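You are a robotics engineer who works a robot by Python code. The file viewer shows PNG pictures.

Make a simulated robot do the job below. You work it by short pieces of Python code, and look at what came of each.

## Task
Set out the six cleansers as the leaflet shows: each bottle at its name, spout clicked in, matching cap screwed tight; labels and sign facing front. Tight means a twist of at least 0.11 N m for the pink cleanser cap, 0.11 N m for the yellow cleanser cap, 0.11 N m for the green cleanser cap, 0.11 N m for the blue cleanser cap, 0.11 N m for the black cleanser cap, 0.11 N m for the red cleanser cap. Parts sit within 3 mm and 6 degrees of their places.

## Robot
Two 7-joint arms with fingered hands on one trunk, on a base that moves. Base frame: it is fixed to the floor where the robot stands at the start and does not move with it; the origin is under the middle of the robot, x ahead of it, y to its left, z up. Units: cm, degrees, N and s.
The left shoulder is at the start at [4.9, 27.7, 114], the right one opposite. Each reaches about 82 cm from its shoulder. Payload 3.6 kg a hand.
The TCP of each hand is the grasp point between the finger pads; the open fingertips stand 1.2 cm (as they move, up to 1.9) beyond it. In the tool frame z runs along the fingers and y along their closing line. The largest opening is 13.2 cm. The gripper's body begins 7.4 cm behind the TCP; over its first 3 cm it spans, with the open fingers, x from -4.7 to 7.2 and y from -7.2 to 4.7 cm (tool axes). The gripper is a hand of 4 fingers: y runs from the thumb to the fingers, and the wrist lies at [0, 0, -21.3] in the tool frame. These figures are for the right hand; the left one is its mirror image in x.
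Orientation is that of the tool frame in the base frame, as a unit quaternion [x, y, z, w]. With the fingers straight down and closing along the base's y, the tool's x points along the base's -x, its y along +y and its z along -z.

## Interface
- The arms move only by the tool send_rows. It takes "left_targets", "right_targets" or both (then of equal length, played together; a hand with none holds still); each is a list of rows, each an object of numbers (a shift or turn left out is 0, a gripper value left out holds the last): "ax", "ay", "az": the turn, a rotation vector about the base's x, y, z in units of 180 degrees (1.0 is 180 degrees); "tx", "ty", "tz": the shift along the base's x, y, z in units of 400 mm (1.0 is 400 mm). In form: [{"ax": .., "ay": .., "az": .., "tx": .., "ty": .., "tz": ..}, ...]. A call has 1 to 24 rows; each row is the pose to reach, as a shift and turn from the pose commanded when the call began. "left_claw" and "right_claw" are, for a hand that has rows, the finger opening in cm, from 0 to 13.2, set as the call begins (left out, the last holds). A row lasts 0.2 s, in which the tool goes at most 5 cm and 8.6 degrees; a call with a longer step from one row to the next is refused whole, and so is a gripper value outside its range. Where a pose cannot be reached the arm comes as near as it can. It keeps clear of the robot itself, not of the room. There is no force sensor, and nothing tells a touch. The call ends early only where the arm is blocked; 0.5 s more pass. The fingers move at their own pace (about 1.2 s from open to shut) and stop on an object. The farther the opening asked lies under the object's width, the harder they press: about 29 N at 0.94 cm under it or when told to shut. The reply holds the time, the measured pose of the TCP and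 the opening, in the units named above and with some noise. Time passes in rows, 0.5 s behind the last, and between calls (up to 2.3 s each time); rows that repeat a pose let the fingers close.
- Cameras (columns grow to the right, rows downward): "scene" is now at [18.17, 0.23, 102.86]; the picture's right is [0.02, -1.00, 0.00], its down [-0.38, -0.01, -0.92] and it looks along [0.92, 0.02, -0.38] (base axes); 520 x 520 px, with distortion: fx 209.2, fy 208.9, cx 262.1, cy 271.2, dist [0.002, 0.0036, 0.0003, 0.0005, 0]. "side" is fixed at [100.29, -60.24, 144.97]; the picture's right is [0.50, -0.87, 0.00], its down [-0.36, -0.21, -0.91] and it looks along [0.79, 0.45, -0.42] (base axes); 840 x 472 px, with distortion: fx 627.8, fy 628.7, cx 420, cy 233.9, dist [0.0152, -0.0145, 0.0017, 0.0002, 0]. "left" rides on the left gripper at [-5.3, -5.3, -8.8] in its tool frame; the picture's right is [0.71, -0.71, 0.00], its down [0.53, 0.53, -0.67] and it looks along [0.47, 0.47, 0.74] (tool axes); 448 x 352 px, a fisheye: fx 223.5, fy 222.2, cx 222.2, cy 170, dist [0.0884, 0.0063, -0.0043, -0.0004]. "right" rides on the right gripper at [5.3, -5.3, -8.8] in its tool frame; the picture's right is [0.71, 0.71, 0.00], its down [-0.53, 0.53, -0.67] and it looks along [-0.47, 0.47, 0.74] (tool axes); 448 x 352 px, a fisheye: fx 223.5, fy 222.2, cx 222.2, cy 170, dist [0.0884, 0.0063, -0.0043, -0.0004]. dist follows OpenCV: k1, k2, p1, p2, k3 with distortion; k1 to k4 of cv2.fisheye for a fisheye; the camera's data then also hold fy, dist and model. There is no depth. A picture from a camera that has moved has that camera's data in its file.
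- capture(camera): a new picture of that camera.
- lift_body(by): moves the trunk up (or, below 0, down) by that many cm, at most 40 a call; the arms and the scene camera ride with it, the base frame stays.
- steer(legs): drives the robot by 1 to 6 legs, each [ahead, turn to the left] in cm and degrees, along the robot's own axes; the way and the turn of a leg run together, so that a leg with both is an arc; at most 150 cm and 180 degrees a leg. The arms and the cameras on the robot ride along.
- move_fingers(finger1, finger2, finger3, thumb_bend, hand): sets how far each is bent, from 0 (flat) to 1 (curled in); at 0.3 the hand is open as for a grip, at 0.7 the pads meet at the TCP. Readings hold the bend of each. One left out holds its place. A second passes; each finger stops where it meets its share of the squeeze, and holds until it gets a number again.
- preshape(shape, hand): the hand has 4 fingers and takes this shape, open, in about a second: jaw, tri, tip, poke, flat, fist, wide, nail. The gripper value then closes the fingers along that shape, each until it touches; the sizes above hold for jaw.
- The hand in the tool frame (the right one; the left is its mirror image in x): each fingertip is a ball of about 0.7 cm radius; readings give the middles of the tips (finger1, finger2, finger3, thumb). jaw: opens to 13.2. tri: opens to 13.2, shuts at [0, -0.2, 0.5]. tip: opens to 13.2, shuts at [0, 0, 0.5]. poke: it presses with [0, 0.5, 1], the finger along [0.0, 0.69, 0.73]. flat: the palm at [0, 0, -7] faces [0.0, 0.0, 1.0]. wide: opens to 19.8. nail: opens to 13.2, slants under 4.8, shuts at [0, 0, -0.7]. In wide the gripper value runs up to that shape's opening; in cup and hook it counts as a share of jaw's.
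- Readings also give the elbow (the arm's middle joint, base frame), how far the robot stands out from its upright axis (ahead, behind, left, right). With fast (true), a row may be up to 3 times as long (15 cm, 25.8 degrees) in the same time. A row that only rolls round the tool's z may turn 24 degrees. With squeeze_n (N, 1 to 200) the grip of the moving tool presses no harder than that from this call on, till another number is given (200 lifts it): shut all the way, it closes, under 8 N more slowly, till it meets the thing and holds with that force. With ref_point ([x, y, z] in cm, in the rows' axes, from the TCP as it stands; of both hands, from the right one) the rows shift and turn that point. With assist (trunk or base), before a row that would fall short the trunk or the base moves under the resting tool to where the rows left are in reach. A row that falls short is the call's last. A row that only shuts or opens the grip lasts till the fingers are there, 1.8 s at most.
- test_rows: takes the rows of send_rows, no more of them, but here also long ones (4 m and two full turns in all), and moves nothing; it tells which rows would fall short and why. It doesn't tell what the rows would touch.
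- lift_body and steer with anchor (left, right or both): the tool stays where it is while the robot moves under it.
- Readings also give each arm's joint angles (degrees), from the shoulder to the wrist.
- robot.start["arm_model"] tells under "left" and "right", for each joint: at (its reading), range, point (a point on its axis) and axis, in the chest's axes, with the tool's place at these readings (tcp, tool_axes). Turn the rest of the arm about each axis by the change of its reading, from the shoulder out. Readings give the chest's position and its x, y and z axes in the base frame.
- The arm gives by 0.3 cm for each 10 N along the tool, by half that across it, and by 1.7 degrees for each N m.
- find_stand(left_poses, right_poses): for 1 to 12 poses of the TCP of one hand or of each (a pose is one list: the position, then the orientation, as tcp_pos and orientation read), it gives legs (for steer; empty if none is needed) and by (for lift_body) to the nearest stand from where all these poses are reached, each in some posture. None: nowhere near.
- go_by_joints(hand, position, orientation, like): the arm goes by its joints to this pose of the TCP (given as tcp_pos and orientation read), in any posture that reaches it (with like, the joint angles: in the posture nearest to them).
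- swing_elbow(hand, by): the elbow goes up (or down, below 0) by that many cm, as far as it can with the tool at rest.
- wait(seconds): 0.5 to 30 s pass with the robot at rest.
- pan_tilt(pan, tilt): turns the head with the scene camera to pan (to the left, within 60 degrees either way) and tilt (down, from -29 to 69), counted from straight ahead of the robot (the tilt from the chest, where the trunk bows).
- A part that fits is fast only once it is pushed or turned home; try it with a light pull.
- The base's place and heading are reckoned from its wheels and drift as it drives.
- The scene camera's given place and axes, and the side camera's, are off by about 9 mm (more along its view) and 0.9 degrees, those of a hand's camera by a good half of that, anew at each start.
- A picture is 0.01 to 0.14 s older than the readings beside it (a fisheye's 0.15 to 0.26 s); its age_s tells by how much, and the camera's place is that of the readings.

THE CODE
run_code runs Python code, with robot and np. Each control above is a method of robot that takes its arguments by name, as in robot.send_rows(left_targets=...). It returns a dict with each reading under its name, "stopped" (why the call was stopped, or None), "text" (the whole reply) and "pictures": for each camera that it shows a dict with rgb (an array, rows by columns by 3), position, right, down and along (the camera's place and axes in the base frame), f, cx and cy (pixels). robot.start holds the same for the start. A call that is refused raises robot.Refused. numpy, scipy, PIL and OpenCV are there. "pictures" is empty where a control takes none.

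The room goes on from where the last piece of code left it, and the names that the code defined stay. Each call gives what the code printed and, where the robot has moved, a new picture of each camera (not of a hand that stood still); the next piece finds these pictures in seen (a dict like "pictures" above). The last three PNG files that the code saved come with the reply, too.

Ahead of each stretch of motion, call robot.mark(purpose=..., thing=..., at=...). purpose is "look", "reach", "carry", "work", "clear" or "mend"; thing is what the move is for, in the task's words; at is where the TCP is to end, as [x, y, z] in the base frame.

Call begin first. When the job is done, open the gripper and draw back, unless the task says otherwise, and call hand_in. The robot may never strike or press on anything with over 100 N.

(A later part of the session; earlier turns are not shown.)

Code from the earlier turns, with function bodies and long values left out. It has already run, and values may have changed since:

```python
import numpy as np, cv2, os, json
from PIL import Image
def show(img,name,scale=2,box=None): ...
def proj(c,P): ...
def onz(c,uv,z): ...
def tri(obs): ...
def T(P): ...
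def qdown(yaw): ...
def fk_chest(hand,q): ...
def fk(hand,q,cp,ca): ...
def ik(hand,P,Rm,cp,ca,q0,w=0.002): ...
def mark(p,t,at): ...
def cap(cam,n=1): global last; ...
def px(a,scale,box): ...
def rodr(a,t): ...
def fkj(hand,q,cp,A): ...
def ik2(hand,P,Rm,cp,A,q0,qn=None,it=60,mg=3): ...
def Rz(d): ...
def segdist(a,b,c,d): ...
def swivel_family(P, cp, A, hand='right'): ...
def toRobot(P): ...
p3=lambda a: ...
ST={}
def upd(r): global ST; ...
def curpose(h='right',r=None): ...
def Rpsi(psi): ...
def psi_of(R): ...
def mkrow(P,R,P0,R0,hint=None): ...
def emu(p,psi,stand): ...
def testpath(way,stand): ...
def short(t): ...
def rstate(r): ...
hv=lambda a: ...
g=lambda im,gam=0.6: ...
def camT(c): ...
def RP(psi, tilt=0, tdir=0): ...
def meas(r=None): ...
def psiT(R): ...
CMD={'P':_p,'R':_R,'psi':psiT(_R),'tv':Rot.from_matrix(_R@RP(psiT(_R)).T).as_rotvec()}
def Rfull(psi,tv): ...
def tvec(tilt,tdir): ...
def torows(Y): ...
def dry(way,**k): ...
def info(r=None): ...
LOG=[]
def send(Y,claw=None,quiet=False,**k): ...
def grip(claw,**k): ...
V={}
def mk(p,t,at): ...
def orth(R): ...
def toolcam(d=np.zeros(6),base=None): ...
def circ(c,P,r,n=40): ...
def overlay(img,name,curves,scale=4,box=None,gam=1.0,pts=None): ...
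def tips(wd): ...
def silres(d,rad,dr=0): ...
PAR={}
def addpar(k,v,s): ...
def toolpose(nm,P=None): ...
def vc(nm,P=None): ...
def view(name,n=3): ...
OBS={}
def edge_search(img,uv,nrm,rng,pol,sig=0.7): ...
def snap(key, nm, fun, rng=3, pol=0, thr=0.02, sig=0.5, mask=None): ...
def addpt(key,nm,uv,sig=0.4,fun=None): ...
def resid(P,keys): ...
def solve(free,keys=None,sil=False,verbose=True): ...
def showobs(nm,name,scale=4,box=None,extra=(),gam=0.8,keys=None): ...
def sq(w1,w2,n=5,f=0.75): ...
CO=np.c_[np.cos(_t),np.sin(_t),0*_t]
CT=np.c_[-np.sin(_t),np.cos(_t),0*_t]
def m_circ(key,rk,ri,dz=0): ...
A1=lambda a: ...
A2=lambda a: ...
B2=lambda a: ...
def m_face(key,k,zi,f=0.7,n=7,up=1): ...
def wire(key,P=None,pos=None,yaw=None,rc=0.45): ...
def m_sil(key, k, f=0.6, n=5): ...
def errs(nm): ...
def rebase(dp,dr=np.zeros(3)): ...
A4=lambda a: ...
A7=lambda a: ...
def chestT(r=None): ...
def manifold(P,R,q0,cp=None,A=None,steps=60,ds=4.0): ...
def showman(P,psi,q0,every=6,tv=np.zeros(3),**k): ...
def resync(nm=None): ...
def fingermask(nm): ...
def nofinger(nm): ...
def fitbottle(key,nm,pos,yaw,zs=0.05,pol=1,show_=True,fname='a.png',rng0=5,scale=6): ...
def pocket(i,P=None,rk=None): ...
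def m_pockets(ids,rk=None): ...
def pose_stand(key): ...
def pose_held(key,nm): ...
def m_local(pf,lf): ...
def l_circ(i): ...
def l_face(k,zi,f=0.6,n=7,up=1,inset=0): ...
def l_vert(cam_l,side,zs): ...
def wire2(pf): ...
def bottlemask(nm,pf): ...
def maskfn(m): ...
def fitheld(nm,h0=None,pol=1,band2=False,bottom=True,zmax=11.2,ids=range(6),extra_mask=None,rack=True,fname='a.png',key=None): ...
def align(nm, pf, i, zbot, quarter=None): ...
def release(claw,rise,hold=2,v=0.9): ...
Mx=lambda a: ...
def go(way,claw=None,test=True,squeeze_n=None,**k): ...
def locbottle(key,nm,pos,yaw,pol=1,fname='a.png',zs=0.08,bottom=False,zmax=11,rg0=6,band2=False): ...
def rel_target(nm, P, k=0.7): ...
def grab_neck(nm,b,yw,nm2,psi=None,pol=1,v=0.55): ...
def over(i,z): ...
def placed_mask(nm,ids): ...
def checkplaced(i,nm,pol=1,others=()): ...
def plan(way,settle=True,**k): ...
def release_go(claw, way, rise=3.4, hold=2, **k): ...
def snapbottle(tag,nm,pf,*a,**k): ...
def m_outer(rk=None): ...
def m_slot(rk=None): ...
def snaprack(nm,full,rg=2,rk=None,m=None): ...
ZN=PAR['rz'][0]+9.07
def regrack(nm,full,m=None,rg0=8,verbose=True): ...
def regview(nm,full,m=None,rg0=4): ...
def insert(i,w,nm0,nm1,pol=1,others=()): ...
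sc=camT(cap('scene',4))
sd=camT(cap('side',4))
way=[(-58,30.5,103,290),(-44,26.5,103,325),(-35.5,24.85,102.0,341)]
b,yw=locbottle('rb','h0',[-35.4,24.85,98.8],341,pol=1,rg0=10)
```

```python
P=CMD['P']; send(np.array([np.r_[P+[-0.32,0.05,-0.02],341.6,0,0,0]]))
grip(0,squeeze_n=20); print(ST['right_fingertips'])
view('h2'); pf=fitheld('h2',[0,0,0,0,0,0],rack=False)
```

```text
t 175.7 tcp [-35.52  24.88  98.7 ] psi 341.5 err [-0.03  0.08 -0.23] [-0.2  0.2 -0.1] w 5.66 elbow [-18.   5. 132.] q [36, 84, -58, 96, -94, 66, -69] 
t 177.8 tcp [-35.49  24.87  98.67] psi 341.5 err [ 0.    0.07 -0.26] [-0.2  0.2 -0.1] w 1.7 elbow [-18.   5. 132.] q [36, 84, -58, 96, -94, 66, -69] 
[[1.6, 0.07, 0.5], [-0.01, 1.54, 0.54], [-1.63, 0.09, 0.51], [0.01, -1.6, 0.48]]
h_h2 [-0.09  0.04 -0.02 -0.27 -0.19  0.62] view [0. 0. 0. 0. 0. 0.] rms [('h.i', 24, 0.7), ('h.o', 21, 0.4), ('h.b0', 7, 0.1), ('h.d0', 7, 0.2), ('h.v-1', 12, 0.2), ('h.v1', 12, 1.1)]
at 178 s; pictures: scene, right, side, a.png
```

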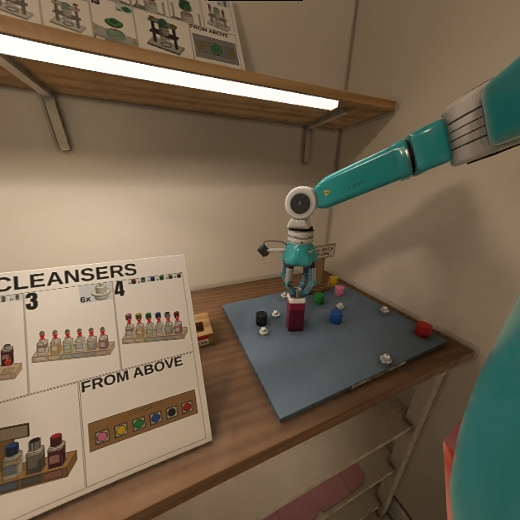

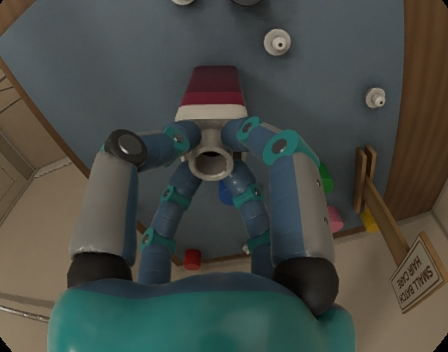

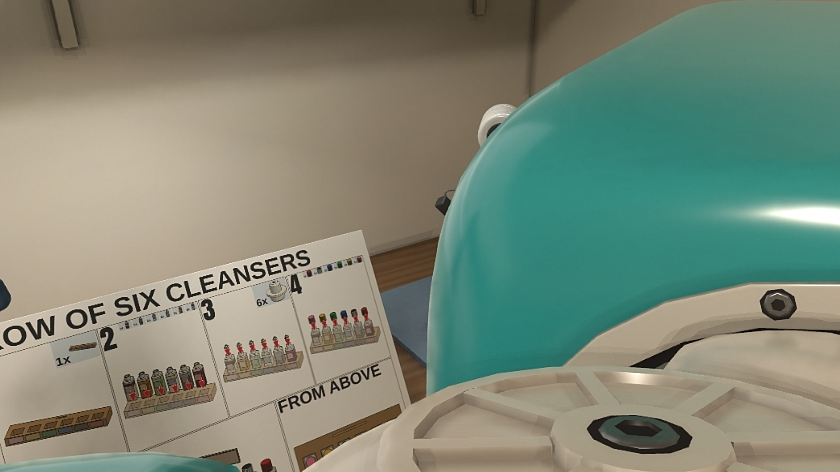

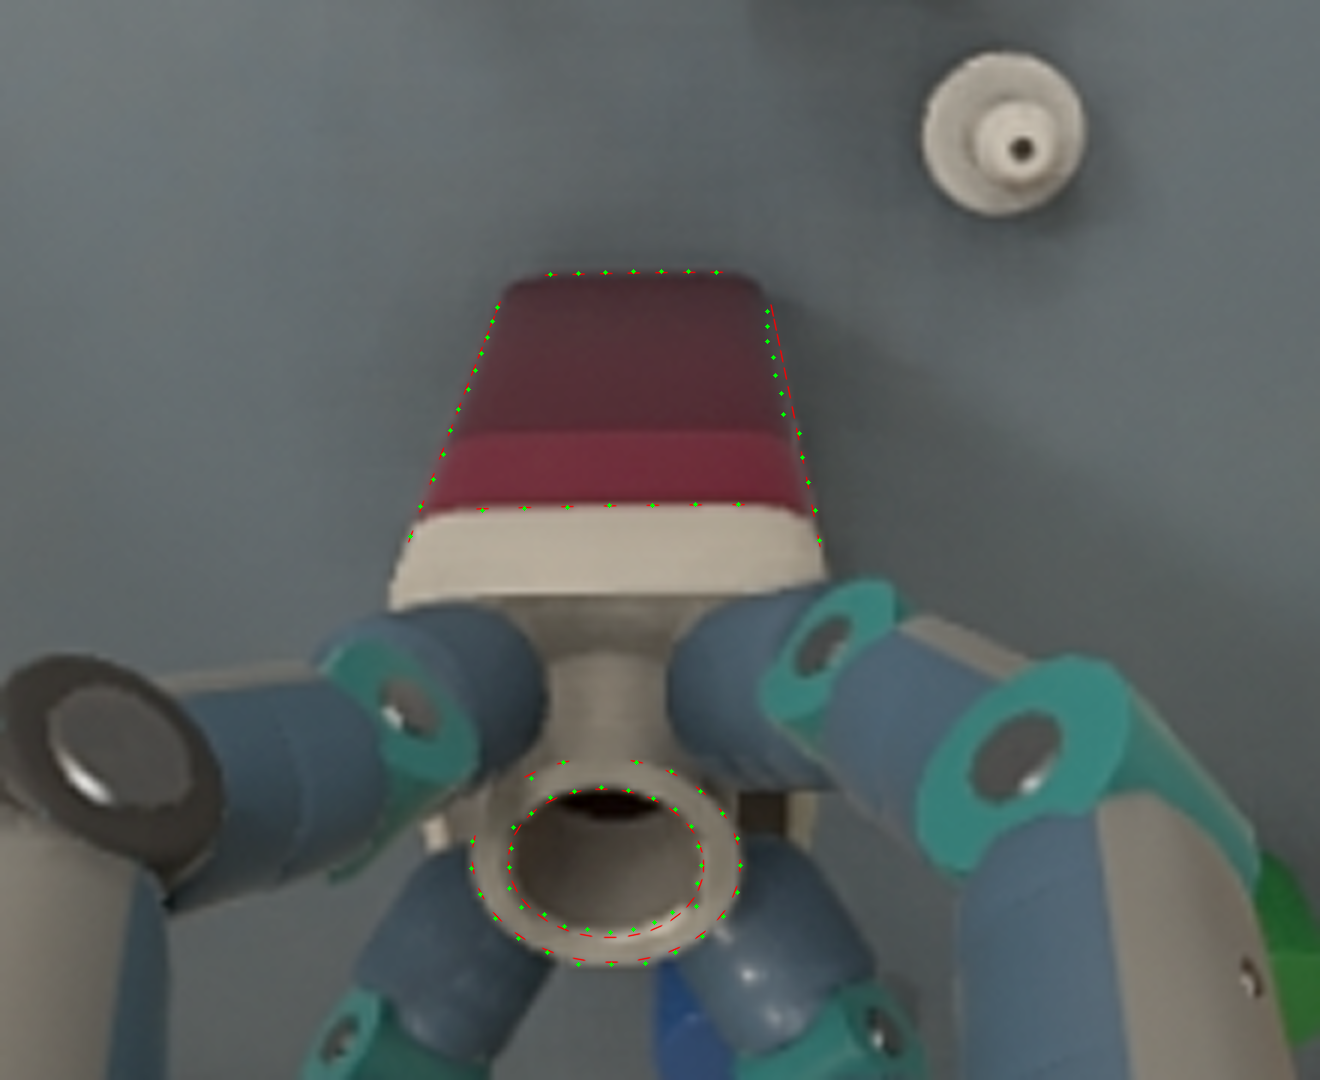

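```python
P=CMD['P']; o=over(5,102.5); print(o)
mk('carry','red cleanser bottle',(o[0],o[1],98.7))
go([(P[0],P[1],P[2]+1.5,341.6),(P[0]-1,P[1]+0.2,103.0,338),(-46,28,103.8,305),(-56,30.8,103.4,277),(o[0],o[1]-0.25,o[2],269.4)],v=2.6,vs=0.5,w=6.5)
view('h3'); pf=fitheld('h3',PAR['h_h2'],rack=False,fname=None); regview('h3',[0,1,2,3,4],bottlemask('h3',pf)); showobs('h3','a.png',4,(100,0,400,220))
w=align('h3',pf,5,PAR['rz'][0]+0.3); print(w)
```

```text
(np.float64(-61.15092860183375), np.float64(31.34816679064379), 102.5)
rows 18
t 181.9 tcp [-61.14  31.16 102.39] psi 269.4 err [ 0.01  0.06 -0.11] [-0.1 -0.1 -0. ] w 1.63 elbow [-39.  13. 127.] q [62, 46, -60, 66, -104, 85, 14] 
h_h3 [-0.08  0.04  0.11  0.08  0.7   0.61] view [0. 0. 0. 0. 0. 0.] rms [('h.i', 24, 0.6), ('h.o', 24, 0.3), ('h.b0', 7, 0.1), ('h.d0', 7, 0.2), ('h.v-1', 12, 0.5), ('h.v1', 12, 0.6)]
h3 view [ 0.08  0.21  0.    0.03 -0.02 -0.09] [('rack', 6, 0.1), ('outer', 18, 0.1), ('slot', 12, 0.1)]
bottom - pocket [-0.02 -0.36  1.06] turn needed [ 0.77  0.1  -0.01]
(np.float64(-61.11546118430392), np.float64(31.300004724587456), np.float64(101.65848194638242), np.float64(269.390538414889), array([0.01, 0.  , 0.  ]))
at 182 s; pictures: scene, right, side, a.png
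```

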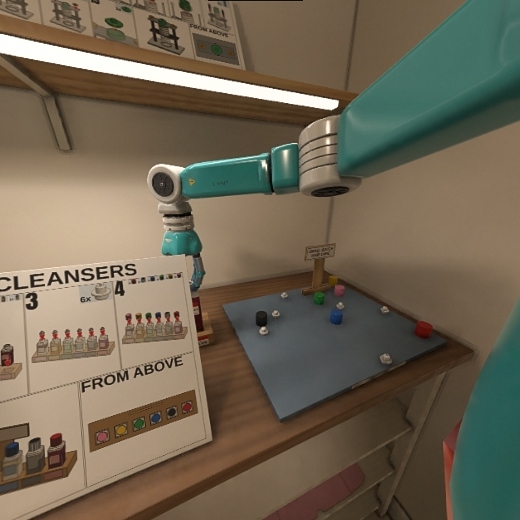

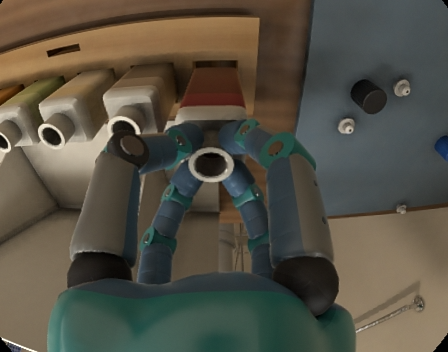

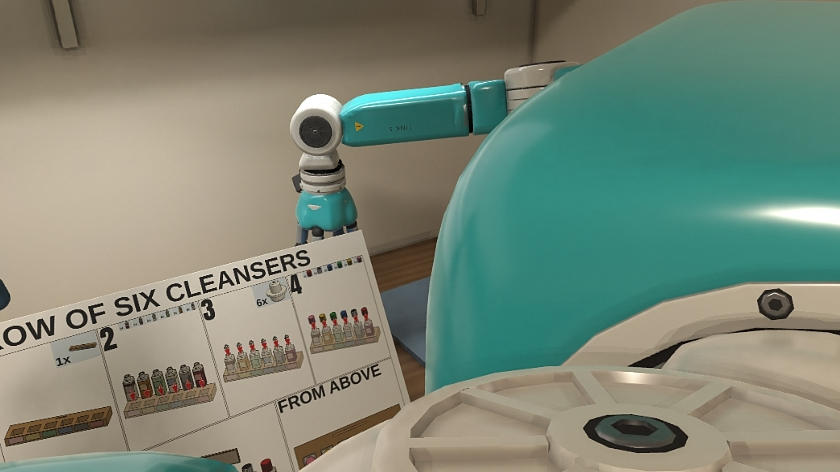

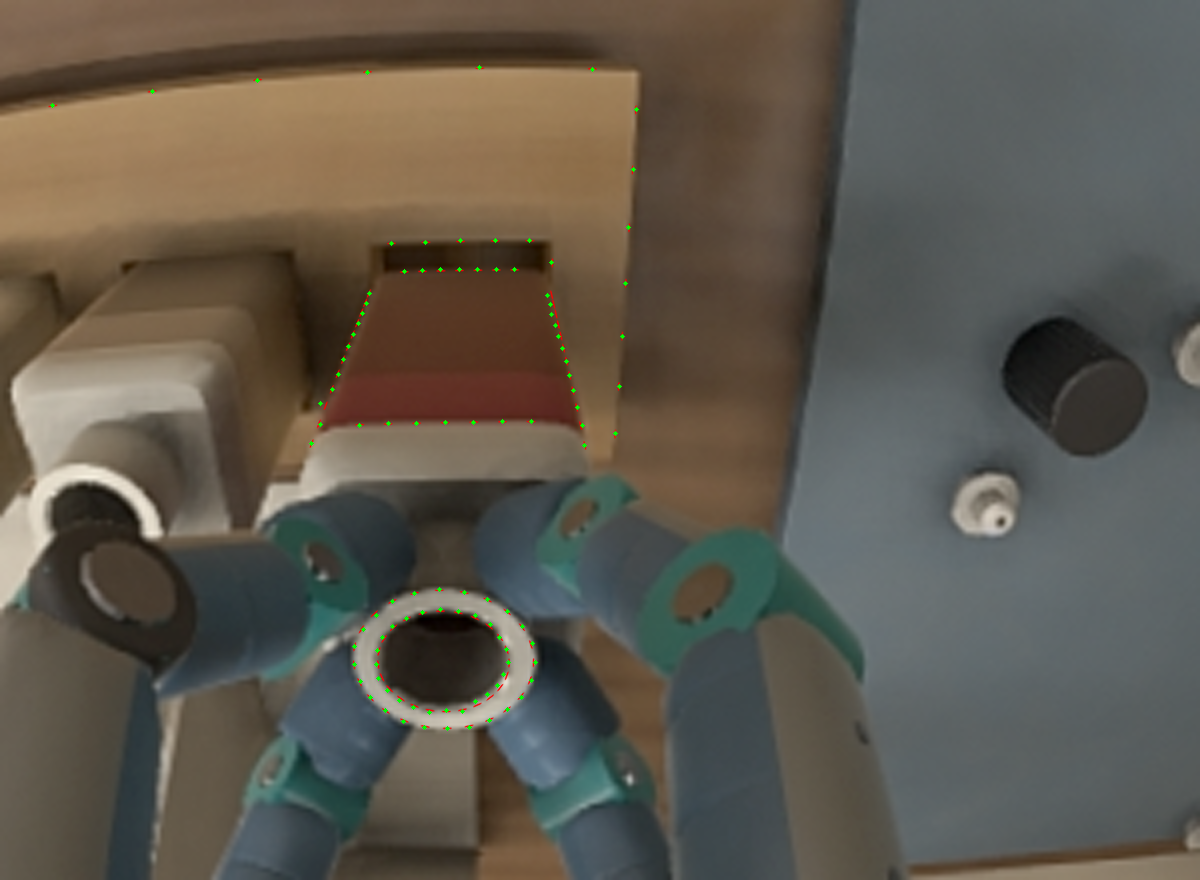

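```python
insert(5,w,'h3','h4',others=[0,1,2,3,4])
view('h5'); pf=fitheld('h5',PAR['h_h4'],bottom=False,zmax=8.5,rack=False,fname=None); regview('h5',[0,1,2,3,4,5],bottlemask('h5',pf)); showobs('h5','a.png',4,(100,0,400,220)); print(pf(PAR)[0]-pocket(5))
```

```text
rows 9
t 184.2 tcp [-60.98  31.5  100.55] psi 269.4 err [ 0.13  0.2  -0.06] [-0.2  0.1  0. ] w 1.63 elbow [-39.  13. 126.] q [61, 45, -61, 65, -105, 83, 13] 
h_h4 [-0.07  0.04  0.1   0.29  1.9   0.61] view [0. 0. 0. 0. 0. 0.] rms [('h.i', 24, 0.6), ('h.o', 24, 0.4), ('h.b0', 7, 0.2), ('h.v-1', 12, 0.3), ('h.v1', 12, 0.5)]
h4 view [-0.05  0.19  0.05  0.03  0.02  0.01] [('outer', 17, 0.1), ('slot', 12, 0.1)]
neck top [ 0.05  0.12 10.92] slip -0.011473795394334976 expected 10.75
rows 5
t 185.7 tcp [-61.07  31.23  98.77] psi 269.4 err [ 0.05 -0.07 -0.01] [-0.2  0.1  0. ] w 1.63 elbow [-39.  13. 125.] q [60, 43, -62, 63, -105, 81, 12] 
h_h5 [-0.07  0.04  0.12  0.16  1.79 -0.23] view [0. 0. 0. 0. 0. 0.] rms [('h.i', 24, 0.6), ('h.o', 24, 0.3), ('h.b0', 7, 0.2), ('h.v-1', 12, 0.2), ('h.v1', 12, 0.3)]
h5 view [-0.14  0.29  0.05  0.03  0.03  0.03] [('outer', 16, 0.1), ('slot', 12, 0.1)]
[-0.08  0.07  9.18]
at 186 s; pictures: scene, right, side, b.png, a.png
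```

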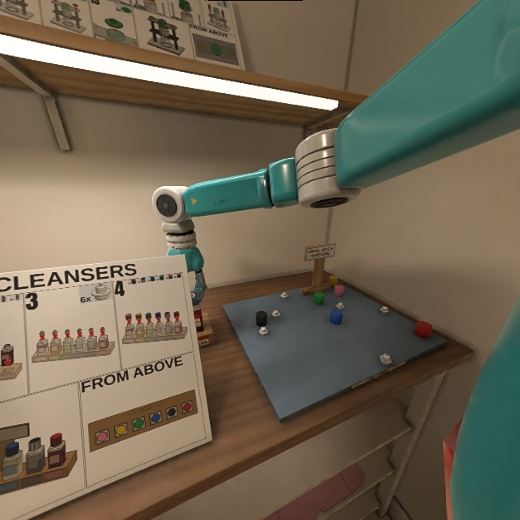

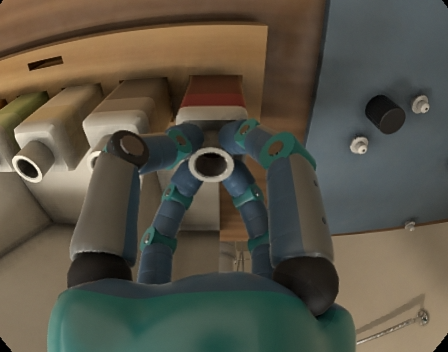

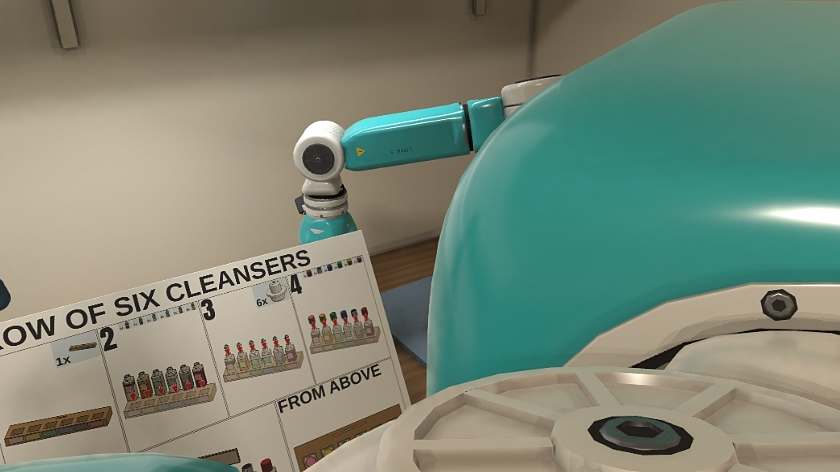

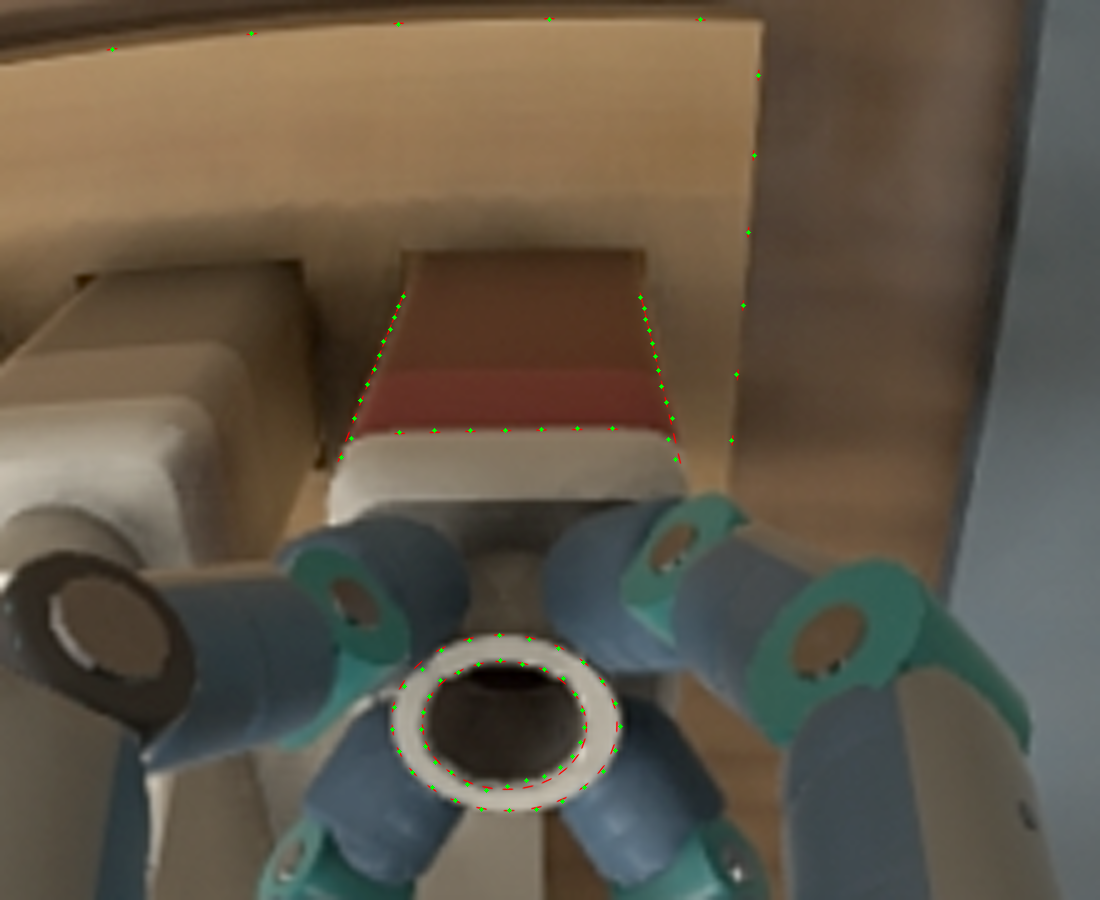

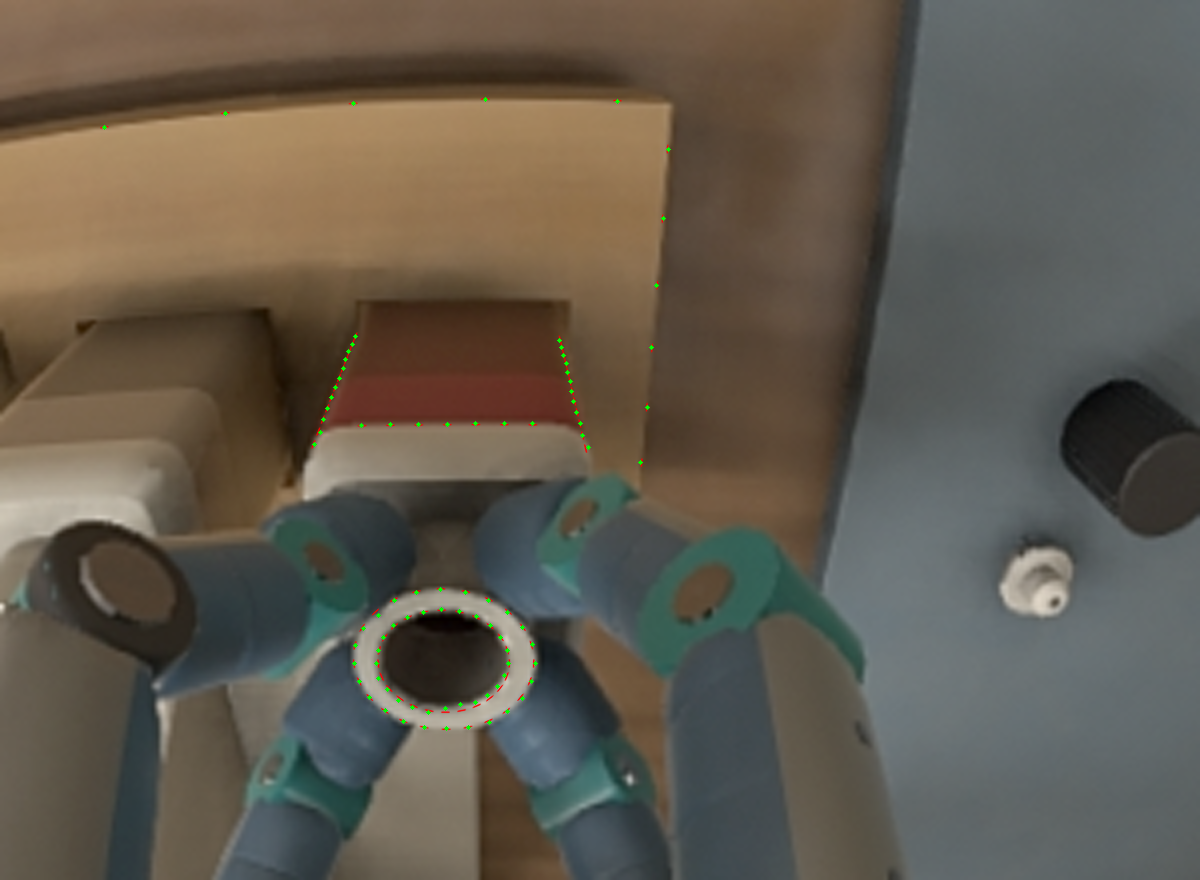

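```python
SP={'s1':(-44.3,25.2),'s2':(-38.5,30.5),'s3':(-30.5,40),'s4':(-17.5,27.5),'s5':(-6,21.3),'s6':(-22.9,7.3)}
tiles=[]
for s,(u,n) in SP.items():
    L=[]
    for nm in V:
        c=vc(nm); P=np.array([u,n,88.]); d=P-c['position']; uv=proj(c,P)
        if 12<uv[0]<436 and 12<uv[1]<340 and d@c['along']>0 and fingermask(nm)[int(uv[1]),int(uv[0])]==0: L.append((round(np.linalg.norm(d),1),nm,round(np.degrees(np.arccos(-d[2]/np.linalg.norm(d))))))
    L.sort(); print(s,L[:14])
def tile(nm,P,hw=16,sc=7,cur=None):
    c=vc(nm); uv=proj(c,P); x,y=int(round(uv[0])),int(round(uv[1])); pad=np.pad(c['rgb'],((40,40),(40,40),(0,0)))
    im=overlay(pad,None,[] if cur is None else [(proj(c,q)+40,k) for q,k in cur],sc,(x+40-hw,y+40-hw,x+40+hw,y+40+hw),0.8); cv2.putText(im,nm,(3,14),0,0.5,(255,255,0),1); return im
def sheet(ts,name,nc=6):
    while len(ts)%nc: ts=ts+[ts[0]*0]
    Image.fromarray(np.vstack([np.hstack(ts[i:i+nc]) for i in range(0,len(ts),nc)])).save(name)
ts=[tile(nm,np.r_[SP['s1'],88]) for nm in ['h3','h4','h5','g3','g4','g5']]+[tile(nm,np.r_[SP['s2'],88]) for nm in ['h0','h1','h2','h3','h5','g5']]+[tile(nm,np.r_[SP['s6'],88]) for nm in ['h0','h1','g0','g1','g2','g2b']]+[tile(nm,np.r_[SP['s4'],88]) for nm in ['h0','h1','g0','g1','g2','g2b']]
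sheet(ts,'a.png')
```

```text
s1 [(np.float64(22.4), 'a3', 28), (np.float64(22.4), 'a4', 28), (np.float64(25.3), 'b1', 22), (np.float64(25.5), 'a5', 24), (np.float64(25.5), 'a6', 24), (np.float64(25.5), 'a7', 24), (np.float64(25.9), 'd2', 40), (np.float64(26.4), 'g0', 22), (np.float64(28.7), 'a2', 23), (np.float64(29.1), 'e3', 47), (np.float64(29.3), 'e2', 46), (np.float64(29.3), 'h5', 47), (np.float64(34.2), 'g5', 51), (np.float64(34.9), 'g3', 47)]
s2 [(np.float64(20.5), 'h1', 14), (np.float64(20.6), 'h2', 14), (np.float64(23.6), 'h0', 12), (np.float64(24.8), 'g0', 8), (np.float64(25.1), 'd2', 37), (np.float64(25.1), 'd3', 37), (np.float64(28.0), 'd1', 34), (np.float64(29.6), 'b6', 31), (np.float64(29.7), 'a2', 27), (np.float64(29.9), 'c1', 31), (np.float64(30.5), 'b3', 50), (np.float64(30.5), 'b4', 50), (np.float64(30.6), 'b5', 49), (np.float64(31.0), 'h5', 50)]
s3 [(np.float64(23.3), 'f2', 31), (np.float64(25.3), 'e2', 37), (np.float64(26.3), 'f1', 28), (np.float64(26.3), 'h1', 41), (np.float64(26.4), 'h2', 41), (np.float64(27.8), 'e1', 33), (np.float64(28.7), 'h0', 37), (np.float64(32.0), 'd1', 44), (np.float64(33.2), 'c1', 40)]
s4 [(np.float64(31.9), 'h2', 51), (np.float64(34.0), 'h0', 47)]
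s5 [(np.float64(23.4), 'g2', 31), (np.float64(24.3), 'g2b', 30), (np.float64(26.6), 'g1', 28), (np.float64(41.8), 'h1', 62), (np.float64(42.0), 'h2', 62), (np.float64(43.6), 'h0', 58)]
s6 [(np.float64(26.5), 'g2', 41), (np.float64(29.3), 'g1', 37), (np.float64(34.3), 'h1', 55), (np.float64(34.6), 'h2', 55), (np.float64(36.5), 'h0', 51), (np.float64(39.7), 'g0', 52), (np.float64(49.3), 'b6', 59), (np.float64(49.7), 'c1', 59), (np.float64(53.2), 'h5', 68), (np.float64(53.8), 'h4', 66), (np.float64(54.5), 'h3', 64), (np.float64(58.5), 'g3', 66), (np.float64(58.5), 'g5', 68), (np.float64(59.0), 'g4', 67)]
Traceback (most recent call last):
  File "code90", line 16, in <module>
    sheet(ts,'a.png')
    ~~~~~^^^^^^^^^^^^
  File "code90", line 14, in sheet
    Image.fromarray(np.vstack([np.hstack(ts[i:i+nc]) for i in range(0,len(ts),nc)])).save(name)
                               ~~~~~~~~~^^^^^^^^^^^^
ValueError: all the input array dimensions except for the concatenation axis must match exactly, but along dimension 0, the array at index 0 has size 224 and the array at index 3 has size 168
at 186 s; pictures: none, as the robot has not moved
```

```python
def tile(nm,P,hw=16,sc=7,cur=None):
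    c=vc(nm); uv=proj(c,P); x,y=int(round(np.clip(uv[0],0,447))),int(round(np.clip(uv[1],0,351))); pad=np.pad(c['rgb'],((60,60),(60,60),(0,0)))
    im=overlay(pad,None,[] if cur is None else [(proj(c,q)+60,k) for q,k in cur],sc,(x+60-hw,y+60-hw,x+60+hw,y+60+hw),0.8); cv2.putText(im,nm,(3,14),0,0.5,(255,255,0),1); return im
LV={'s1':['a3','d2','e3','h5','g5','g0'],'s2':['h1','h0','g0','d2','b3','h5'],'s6':['g2','g1','h1','h0','g0','h5'],'s5':['g2','g2b','g1','h1','h2','h0'],'s3':['f2','e2','f1','h1','h0','d1']}
sheet([tile(nm,np.r_[SP[s],88]) for s in LV for nm in LV[s]],'a.png')
sc=camT(cap('scene',8)); show(g(sc['rgb'],0.8),'b.png',12,(340,335,420,375))
sd=camT(cap('side',8)); show(g(sd['rgb'],0.9),'c.png',10,(220,270,330,390))
```

```text
at 186 s; pictures: a.png, b.png, c.png
```

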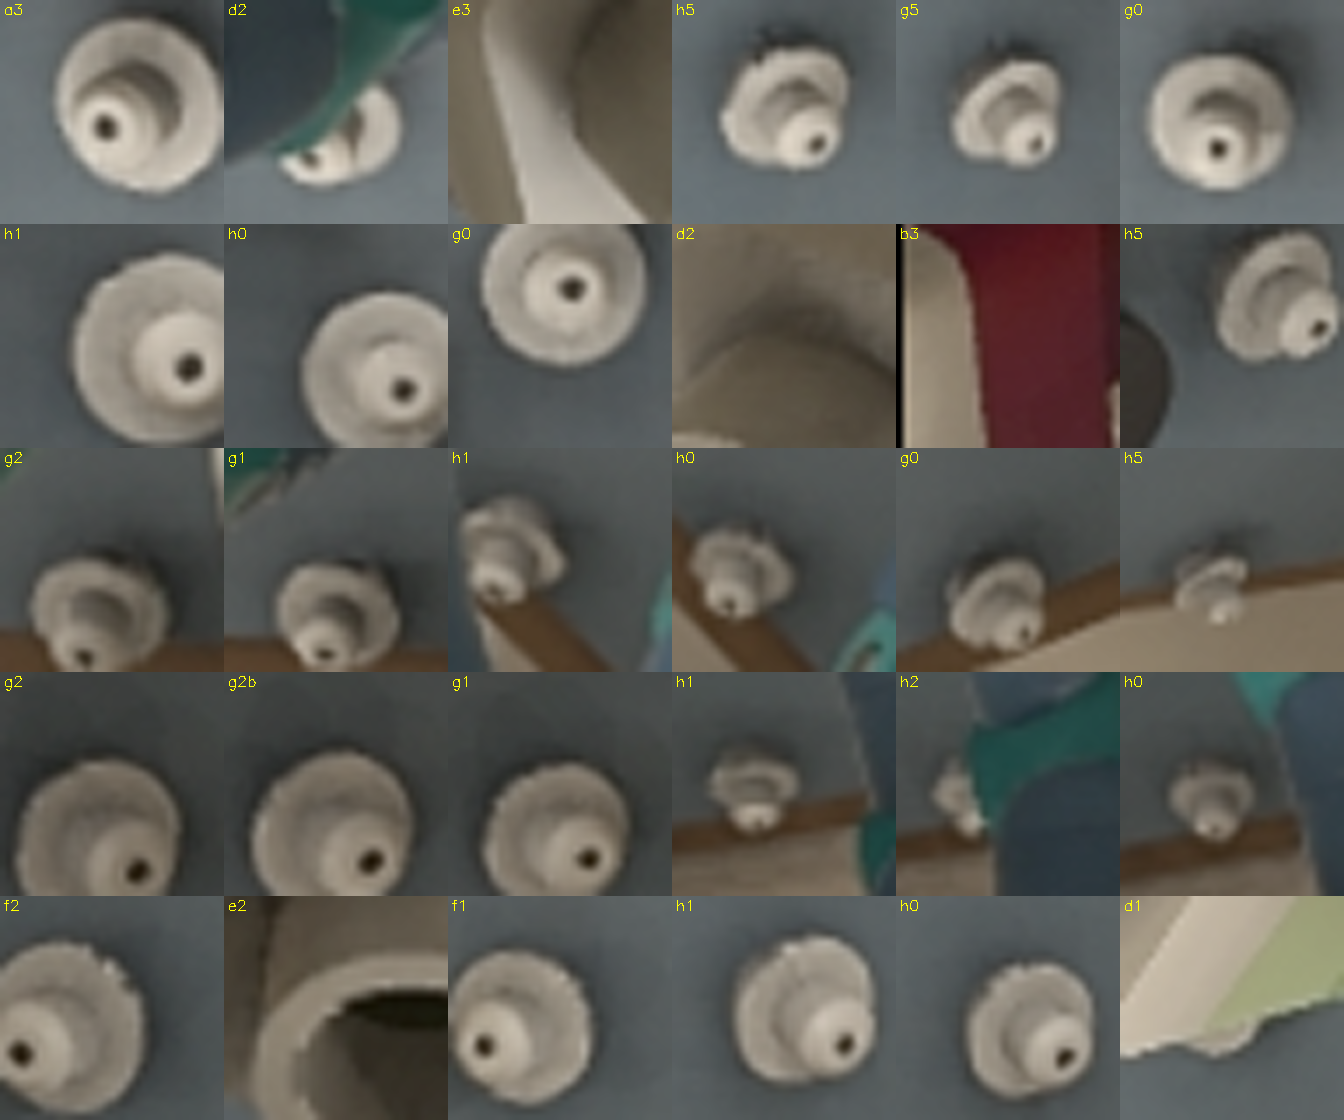

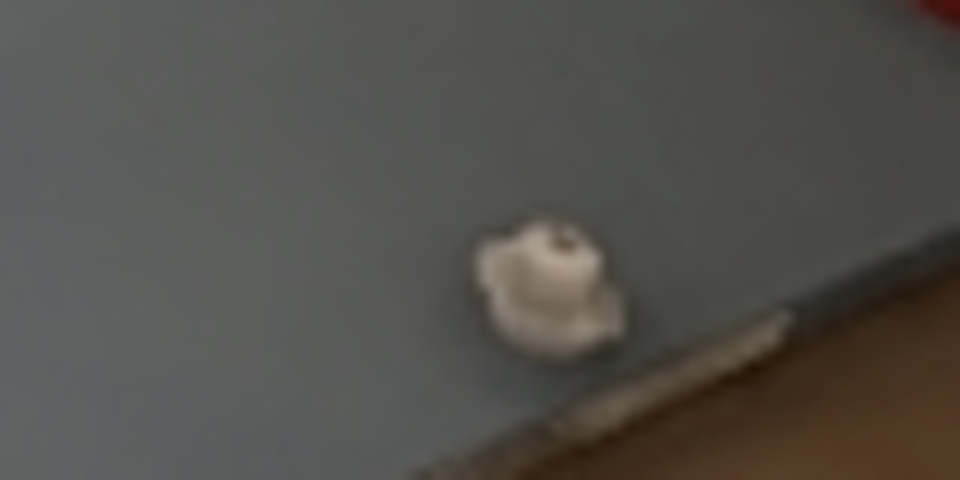

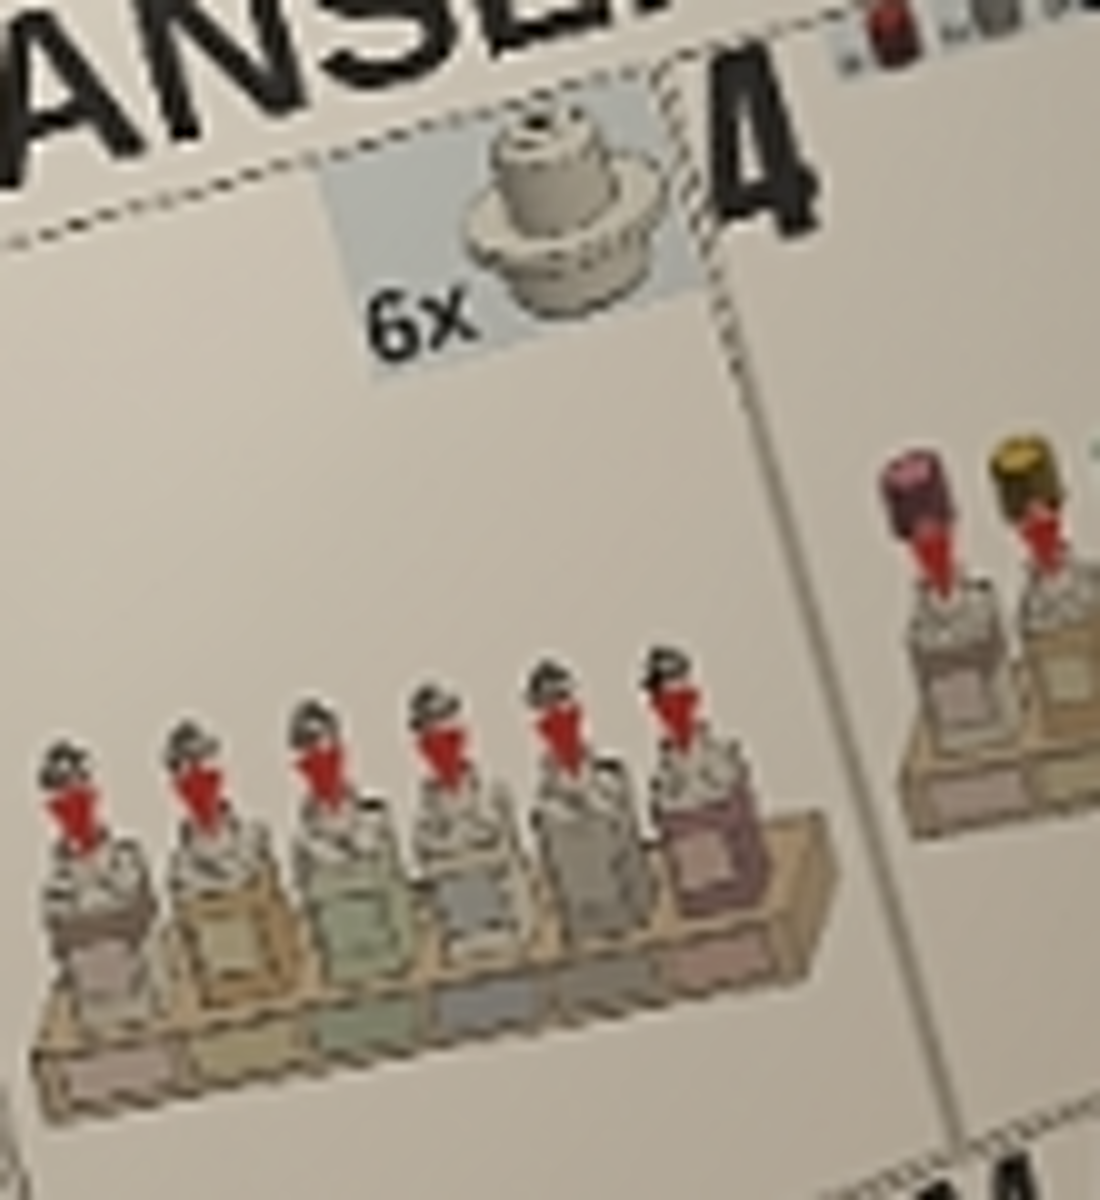

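```python
from scipy import ndimage as ndi
def findhole(nm,uv,r=12):
    im=V[nm]['rgb'].astype(float).mean(2); x,y=int(round(uv[0])),int(round(uv[1])); pad=np.pad(im,40,mode='edge'); s=pad[y+40-r-6:y+40+r+7,x+40-r-6:x+40+r+7]
    up=cv2.resize(s,None,fx=4,fy=4,interpolation=cv2.INTER_CUBIC)
    k=int(np.clip(2*4*r/5.,13,45))|1
    bh=cv2.morphologyEx(up.astype(np.float32),cv2.MORPH_BLACKHAT,cv2.getStructuringElement(cv2.MORPH_ELLIPSE,(k,k))); bh=ndi.gaussian_filter(bh,2.5)
    bh[:24]=0;bh[-24:]=0;bh[:,:24]=0;bh[:,-24:]=0
    j,i=np.unravel_index(bh.argmax(),bh.shape); lab,_=ndi.label(bh>bh.max()*0.55); m=lab==lab[j,i]; cy,cx=ndi.center_of_mass(bh*m)
    return np.array([(cx+.5)/4-.5+x-r-6,(cy+.5)/4-.5+y-r-6]),bh.max()
HV={'s1':['h3','h4','h5','g5','g3','g0'],'s2':['h0','h1','h2','g0','h3','h5'],'s3':['h0','h1','h2'],'s4':['h0','h1'],'s5':['g2','g2b','g1','h0','h1'],'s6':['g2','g1','h0','h1','g0']}
for s in HV:
    ob=[]
    for nm in HV[s]:
        c=vc(nm); uv,st=findhole(nm,proj(c,np.r_[SP[s],89]),14); ob.append((c,uv)); print(s,nm,uv.round(1),round(st),onz(c,uv,89.0))
    print(s,tri(ob))
```

```text
s1 h3 [349.7 130. ] 89 [-44.38  25.3   89.  ]
s1 h4 [355.3 141.7] 82 [-44.39  25.33  89.  ]
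s1 h5 [363.2 150.1] 78 [-44.34  25.28  89.  ]
s1 g5 [380.4 152.2] 61 [-45.45  26.16  89.  ]
s1 g3 [384.2 134.3] 64 [-44.39  25.34  89.  ]
s1 g0 [214.5  96.8] 120 [-44.65  25.15  89.  ]
s1 (array([-44.52,  25.39,  88.94]), [1.2, 1.2, 1.6, 5.5, 1.0, 2.5])
s2 h0 [272.2  40.3] 115 [-37.77  31.08  89.  ]
s2 h1 [280.6  40.1] 131 [-38.13  31.08  89.  ]
s2 h2 [279.9  44.4] 131 [-37.87  31.03  89.  ]
s2 g0 [245.3  18.8] 131 [-38.17  31.19  89.  ]
s2 h3 [406.9  91.4] 78 [-37.89  31.31  89.  ]
s2 h5 [425.9 108.4] 78 [-37.85  31.31  89.  ]
s2 (array([-37.94,  31.17,  88.98]), [2.1, 2.4, 1.9, 2.4, 1.2, 1.5])
s3 h0 [365.7  90.6] 90 [-30.    40.44  89.  ]
s3 h1 [381.3  99.7] 97 [-30.37  40.39  89.  ]
s3 h2 [380.8 102.2] 105 [-30.05  40.41  89.  ]
s3 (array([-29.73,  40.85,  88.32]), [0.9, 1.9, 0.9])
s4 h0 [276.9 194.3] 25 [-16.74  27.54  89.  ]
s4 h1 [286.3 200.2] 28 [-18.61  28.71  89.  ]
s4 (array([-20.53,  28.08,  91.38]), [6.4, 7.0])
s5 g2 [349.2  71. ] 76 [-5.88 20.49 89.  ]
s5 g2b [344.5  69.7] 95 [-5.75 20.56 89.  ]
s5 g1 [337.7  65.2] 89 [-5.69 20.5  89.  ]
s5 h0 [250.3 242.4] 32 [-4.48 20.45 89.  ]
s5 h1 [248.1 247.1] 31 [-8.13 21.04 89.  ]
s5 (array([-5.46, 20.49, 88.52]), [1.4, 0.2, 0.7, 4.7, 4.8])
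s6 g2 [156.7 172.6] 57 [-23.29   5.99  89.  ]
s6 g1 [168. 158.] 50 [-23.01   5.86  89.  ]
s6 h0 [127.3 199.5] 53 [-22.99   5.24  89.  ]
s6 h1 [121.9 212. ] 47 [-23.08   5.88  89.  ]
s6 g0 [392.4 155.1] 63 [-23.97   5.73  89.  ]
s6 (array([-23.29,   5.65,  88.91]), [1.6, 2.0, 2.4, 2.2, 3.8])
at 186 s; pictures: none, as the robot has not moved
```

```python
addpar('spd',[1.2,1.0,0.6,0.85,1.0],[.2,.4,.1,.1,.3])  # flange r, nozzle height over flange, nozzle r, plug r, flange top -> plug bottom
def pose_sp(key): return lambda P:(P[key][:3],np.eye(3))
def l_fl(P): return CO*P['spd'][0],CO,CT
def l_hole(P): return np.array([[0,0,P['spd'][1]]]),np.zeros((1,3)),np.zeros((1,3))
def spwire(pf,P=None):
    P=P or PAR; p,R=pf(P); d=P['spd']; C=np.r_[CO,CO[:1]]
    return [(p+(C*d[0])@R.T,0),(p+(C*d[2]+[0,0,d[1]-0.25])@R.T,1),(p+(C*d[2])@R.T,1),(p+(C*d[3]-[0,0,d[4]])@R.T,2),(p+(C*0.15+[0,0,d[1]])@R.T,3)]
def nozmask(nm,pf):
    m=np.zeros((352,448),np.uint8); w=spwire(pf); uv=proj(vc(nm),np.r_[w[1][0],w[2][0],w[4][0]]); cv2.fillConvexPoly(m,cv2.convexHull(uv.round().astype(np.int32)),1); return cv2.dilate(m,np.ones((3,3),np.uint8))
def snapspout(key,nm,pf,rg,hr=8,fm=True,farhalf=False,pol=-1):
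    c=vc(nm); f=m_local(pf,l_hole); uv,st=findhole(nm,proj(c,f(PAR)[0][0]),hr)
    OBS[(nm,key+'.h')]=(nm,lambda P,f=f:f(P)[0],uv[None],None,0.35)
    m=nozmask(nm,pf)|(fingermask(nm) if fm else 0); mf=maskfn(m)
    def mm(uv,X,O,c):
        ok=mf(uv,X,O,c)
        if farhalf:
            d=X-c['position']; d/=np.linalg.norm(d,axis=1,keepdims=True); ok&=(O*d).sum(1)>-0.25
        return ok
    snap(key+'.f',nm,m_local(pf,l_fl),rg,pol,thr=0.03,mask=mm)
use={'s1':['h3','h4','h5','g3','g0'],'s2':['h0','h1','h2','g0','h3','h5'],'s3':['h0','h1','h2'],'s5':['g2','g2b','g1'],'s6':['g2','g1','h0','h1']}
H0={'s1':(-44.4,25.3),'s2':(-37.95,31.15),'s3':(-30.1,40.4),'s5':(-5.8,20.5),'s6':(-23.1,5.9)}
ks=[]
for s in use:
    for nm in use[s]:
        addpar(s+nm,np.r_[onz(vc(nm),findhole(nm,proj(vc(nm),np.r_[H0[s],89]),8)[0],89)[:2],88.0],[1,1,0.05]); 
for it in range(3):
    ks=[];fr=['spd']
    for s in use:
        for nm in use[s]:
            snapspout(s,nm,pose_sp(s+nm),[3,2,1.5][it],farhalf=True); ks+=[(nm,s+'.h'),(nm,s+'.f')]; fr.append(s+nm)
    solve(fr,ks,verbose=False); print(PAR['spd'])
sheet([tile(nm,PAR[s+nm],hw=18,sc=6,cur=spwire(pose_sp(s+nm))) for s in use for nm in use[s]],'a.png')
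for s in use: print(s,np.array([PAR[s+nm] for nm in use[s]]).round(2).tolist())
```

```text
[1.15 1.11 0.6  0.85 1.  ]
[1.15 1.12 0.6  0.85 1.  ]
[1.15 1.12 0.6  0.85 1.  ]
s1 [[-44.46, 25.35, 88.0], [-44.46, 25.39, 88.0], [-44.43, 25.34, 88.0], [-44.48, 25.39, 88.0], [-44.61, 25.2, 88.0]]
s2 [[-37.81, 31.05, 88.0], [-38.16, 31.06, 87.99], [-37.91, 31.0, 88.0], [-38.19, 31.19, 88.0], [-38.0, 31.36, 88.0], [-37.97, 31.35, 88.0]]
s3 [[-30.07, 40.38, 88.0], [-30.44, 40.32, 88.0], [-30.12, 40.34, 88.0]]
s5 [[-5.95, 20.51, 88.01], [-5.83, 20.59, 88.01], [-5.75, 20.51, 88.0]]
s6 [[-23.27, 6.08, 88.0], [-22.97, 5.95, 88.0], [-22.97, 6.14, 88.0], [-23.31, 5.98, 88.0]]
at 186 s; pictures: a.png
```

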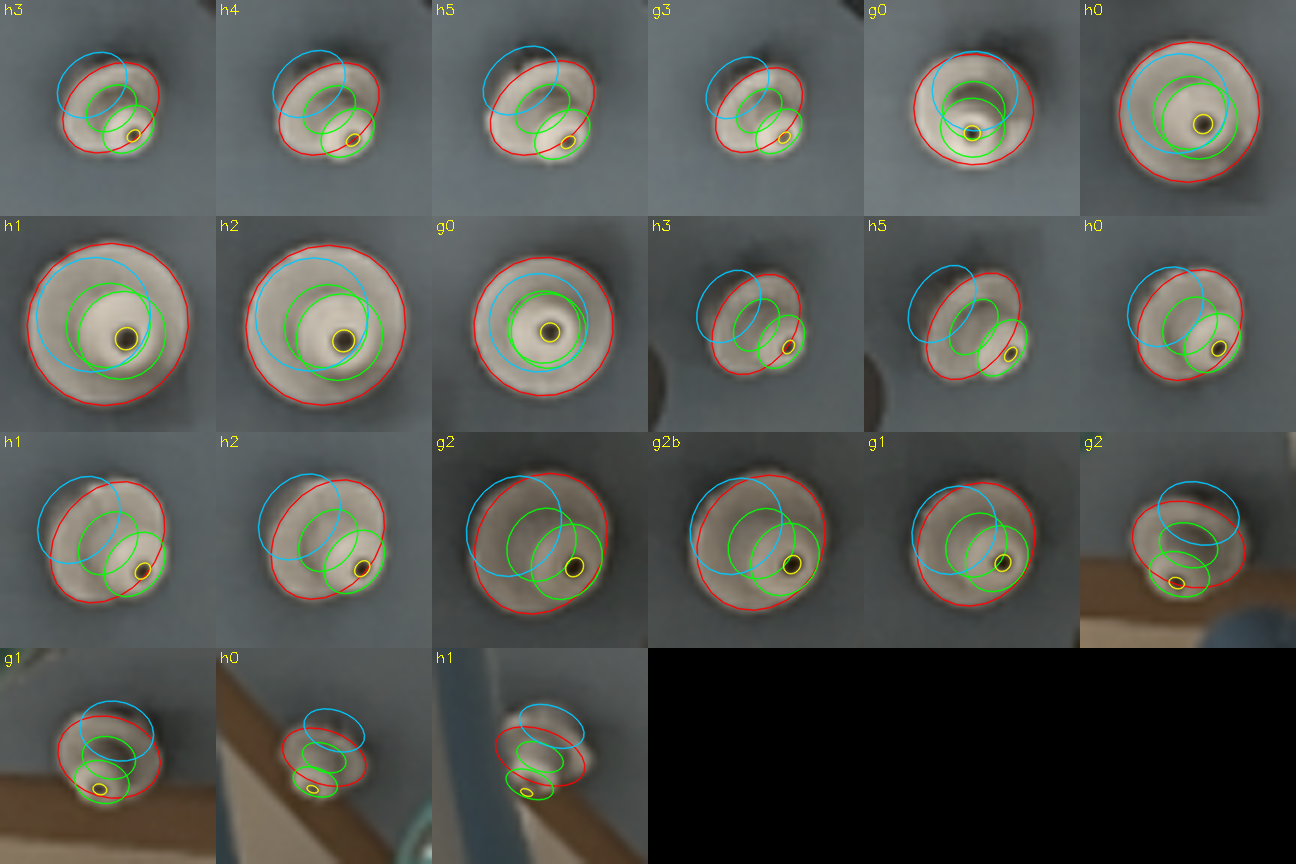

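```python
for c_,r_ in LOG[-22:]: print(c_['P'].round(1),round(c_['psi']),T(r_['right_elbow']).round(),np.round(r_['right_joint angles']).astype(int).tolist())
c=vc('g1')
cur=[(proj(c,np.array([[uu,nn,86.] for nn in np.linspace(2,58,30)])),k) for uu,k in ((0,0),(2,1),(4,2))]+[(proj(c,np.array([[-2.6,nn,87.05] for nn in np.linspace(4,44,30)])),3)]
overlay(c,'a.png',cur,3,None,0.6)
c=vc('h0')
cur=[(proj(c,np.array([[uu,nn,86.] for nn in np.linspace(2,58,30)])),k) for uu,k in ((0,0),(2,1),(4,2))]+[(proj(c,np.array([[-2.6,nn,87.05] for nn in np.linspace(4,44,30)])),3)]
overlay(c,'b.png',cur,5,(150,170,448,300),0.6);
```

```text
[-42.   38.8  98.8] 116 [-33.  20. 140.] [16, 106, -67, 88, -63, 43, 143]
[-42.   38.8  98.8] 116 [-33.  20. 140.] [16, 106, -67, 88, -63, 43, 143]
[-51.   32.  103.5] 245 [-33.  19. 143.] [20, 112, -58, 110, -79, 49, 42]
[-73.3  31.2 102. ] 269 [-46.  26. 131.] [47, 75, -59, 94, -97, 76, 39]
[-73.4  31.1 100.3] 271 [-46.  25. 130.] [46, 73, -60, 92, -99, 75, 38]
[-73.4  31.1  98.6] 271 [-46.  25. 129.] [45, 72, -60, 91, -100, 74, 38]
[-73.1  31.7 103.3] 271 [-46.  25. 131.] [48, 76, -58, 94, -96, 78, 37]
[-18.   16.7 102.2] 277 [-14.  -3. 144.] [18, 113, -64, 103, -70, 43, -32]
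[-17.6  16.5  98.9] 277 [-13.  -3. 142.] [16, 109, -66, 100, -73, 40, -31]
[-17.6  16.5  98.9] 277 [-13.  -2. 142.] [16, 109, -66, 100, -73, 40, -31]
[-17.6  16.5  99.9] 277 [-13.  -2. 143.] [16, 110, -65, 101, -72, 41, -32]
[-66.6  31.2 102.4] 270 [-44.  14. 127.] [67, 36, -61, 56, -105, 85, 13]
[-67.   31.1 101.7] 276 [-44.  13. 127.] [66, 35, -61, 55, -105, 84, 7]
[-66.9  31.1 100.3] 276 [-44.  13. 126.] [66, 35, -62, 53, -105, 82, 5]
[-66.9  31.1  98.6] 276 [-45.  13. 126.] [65, 33, -62, 51, -106, 81, 4]
[-35.5  24.8 102. ] 341 [-17.   5. 134.] [38, 88, -57, 99, -92, 69, -68]
[-35.2  24.7  99. ] 342 [-18.   5. 132.] [36, 85, -58, 96, -94, 66, -70]
[-35.5  24.8  98.9] 342 [-18.   5. 132.] [36, 84, -58, 96, -94, 66, -69]
[-35.5  24.8  98.9] 342 [-18.   5. 132.] [36, 84, -58, 96, -94, 66, -69]
[-61.2  31.1 102.5] 269 [-39.  13. 127.] [62, 46, -60, 66, -104, 85, 14]
[-61.1  31.3 100.6] 269 [-39.  13. 126.] [61, 45, -61, 65, -105, 83, 13]
[-61.1  31.3  98.8] 269 [-39.  13. 125.] [60, 43, -62, 63, -105, 81, 12]
at 186 s; pictures: a.png, b.png
```

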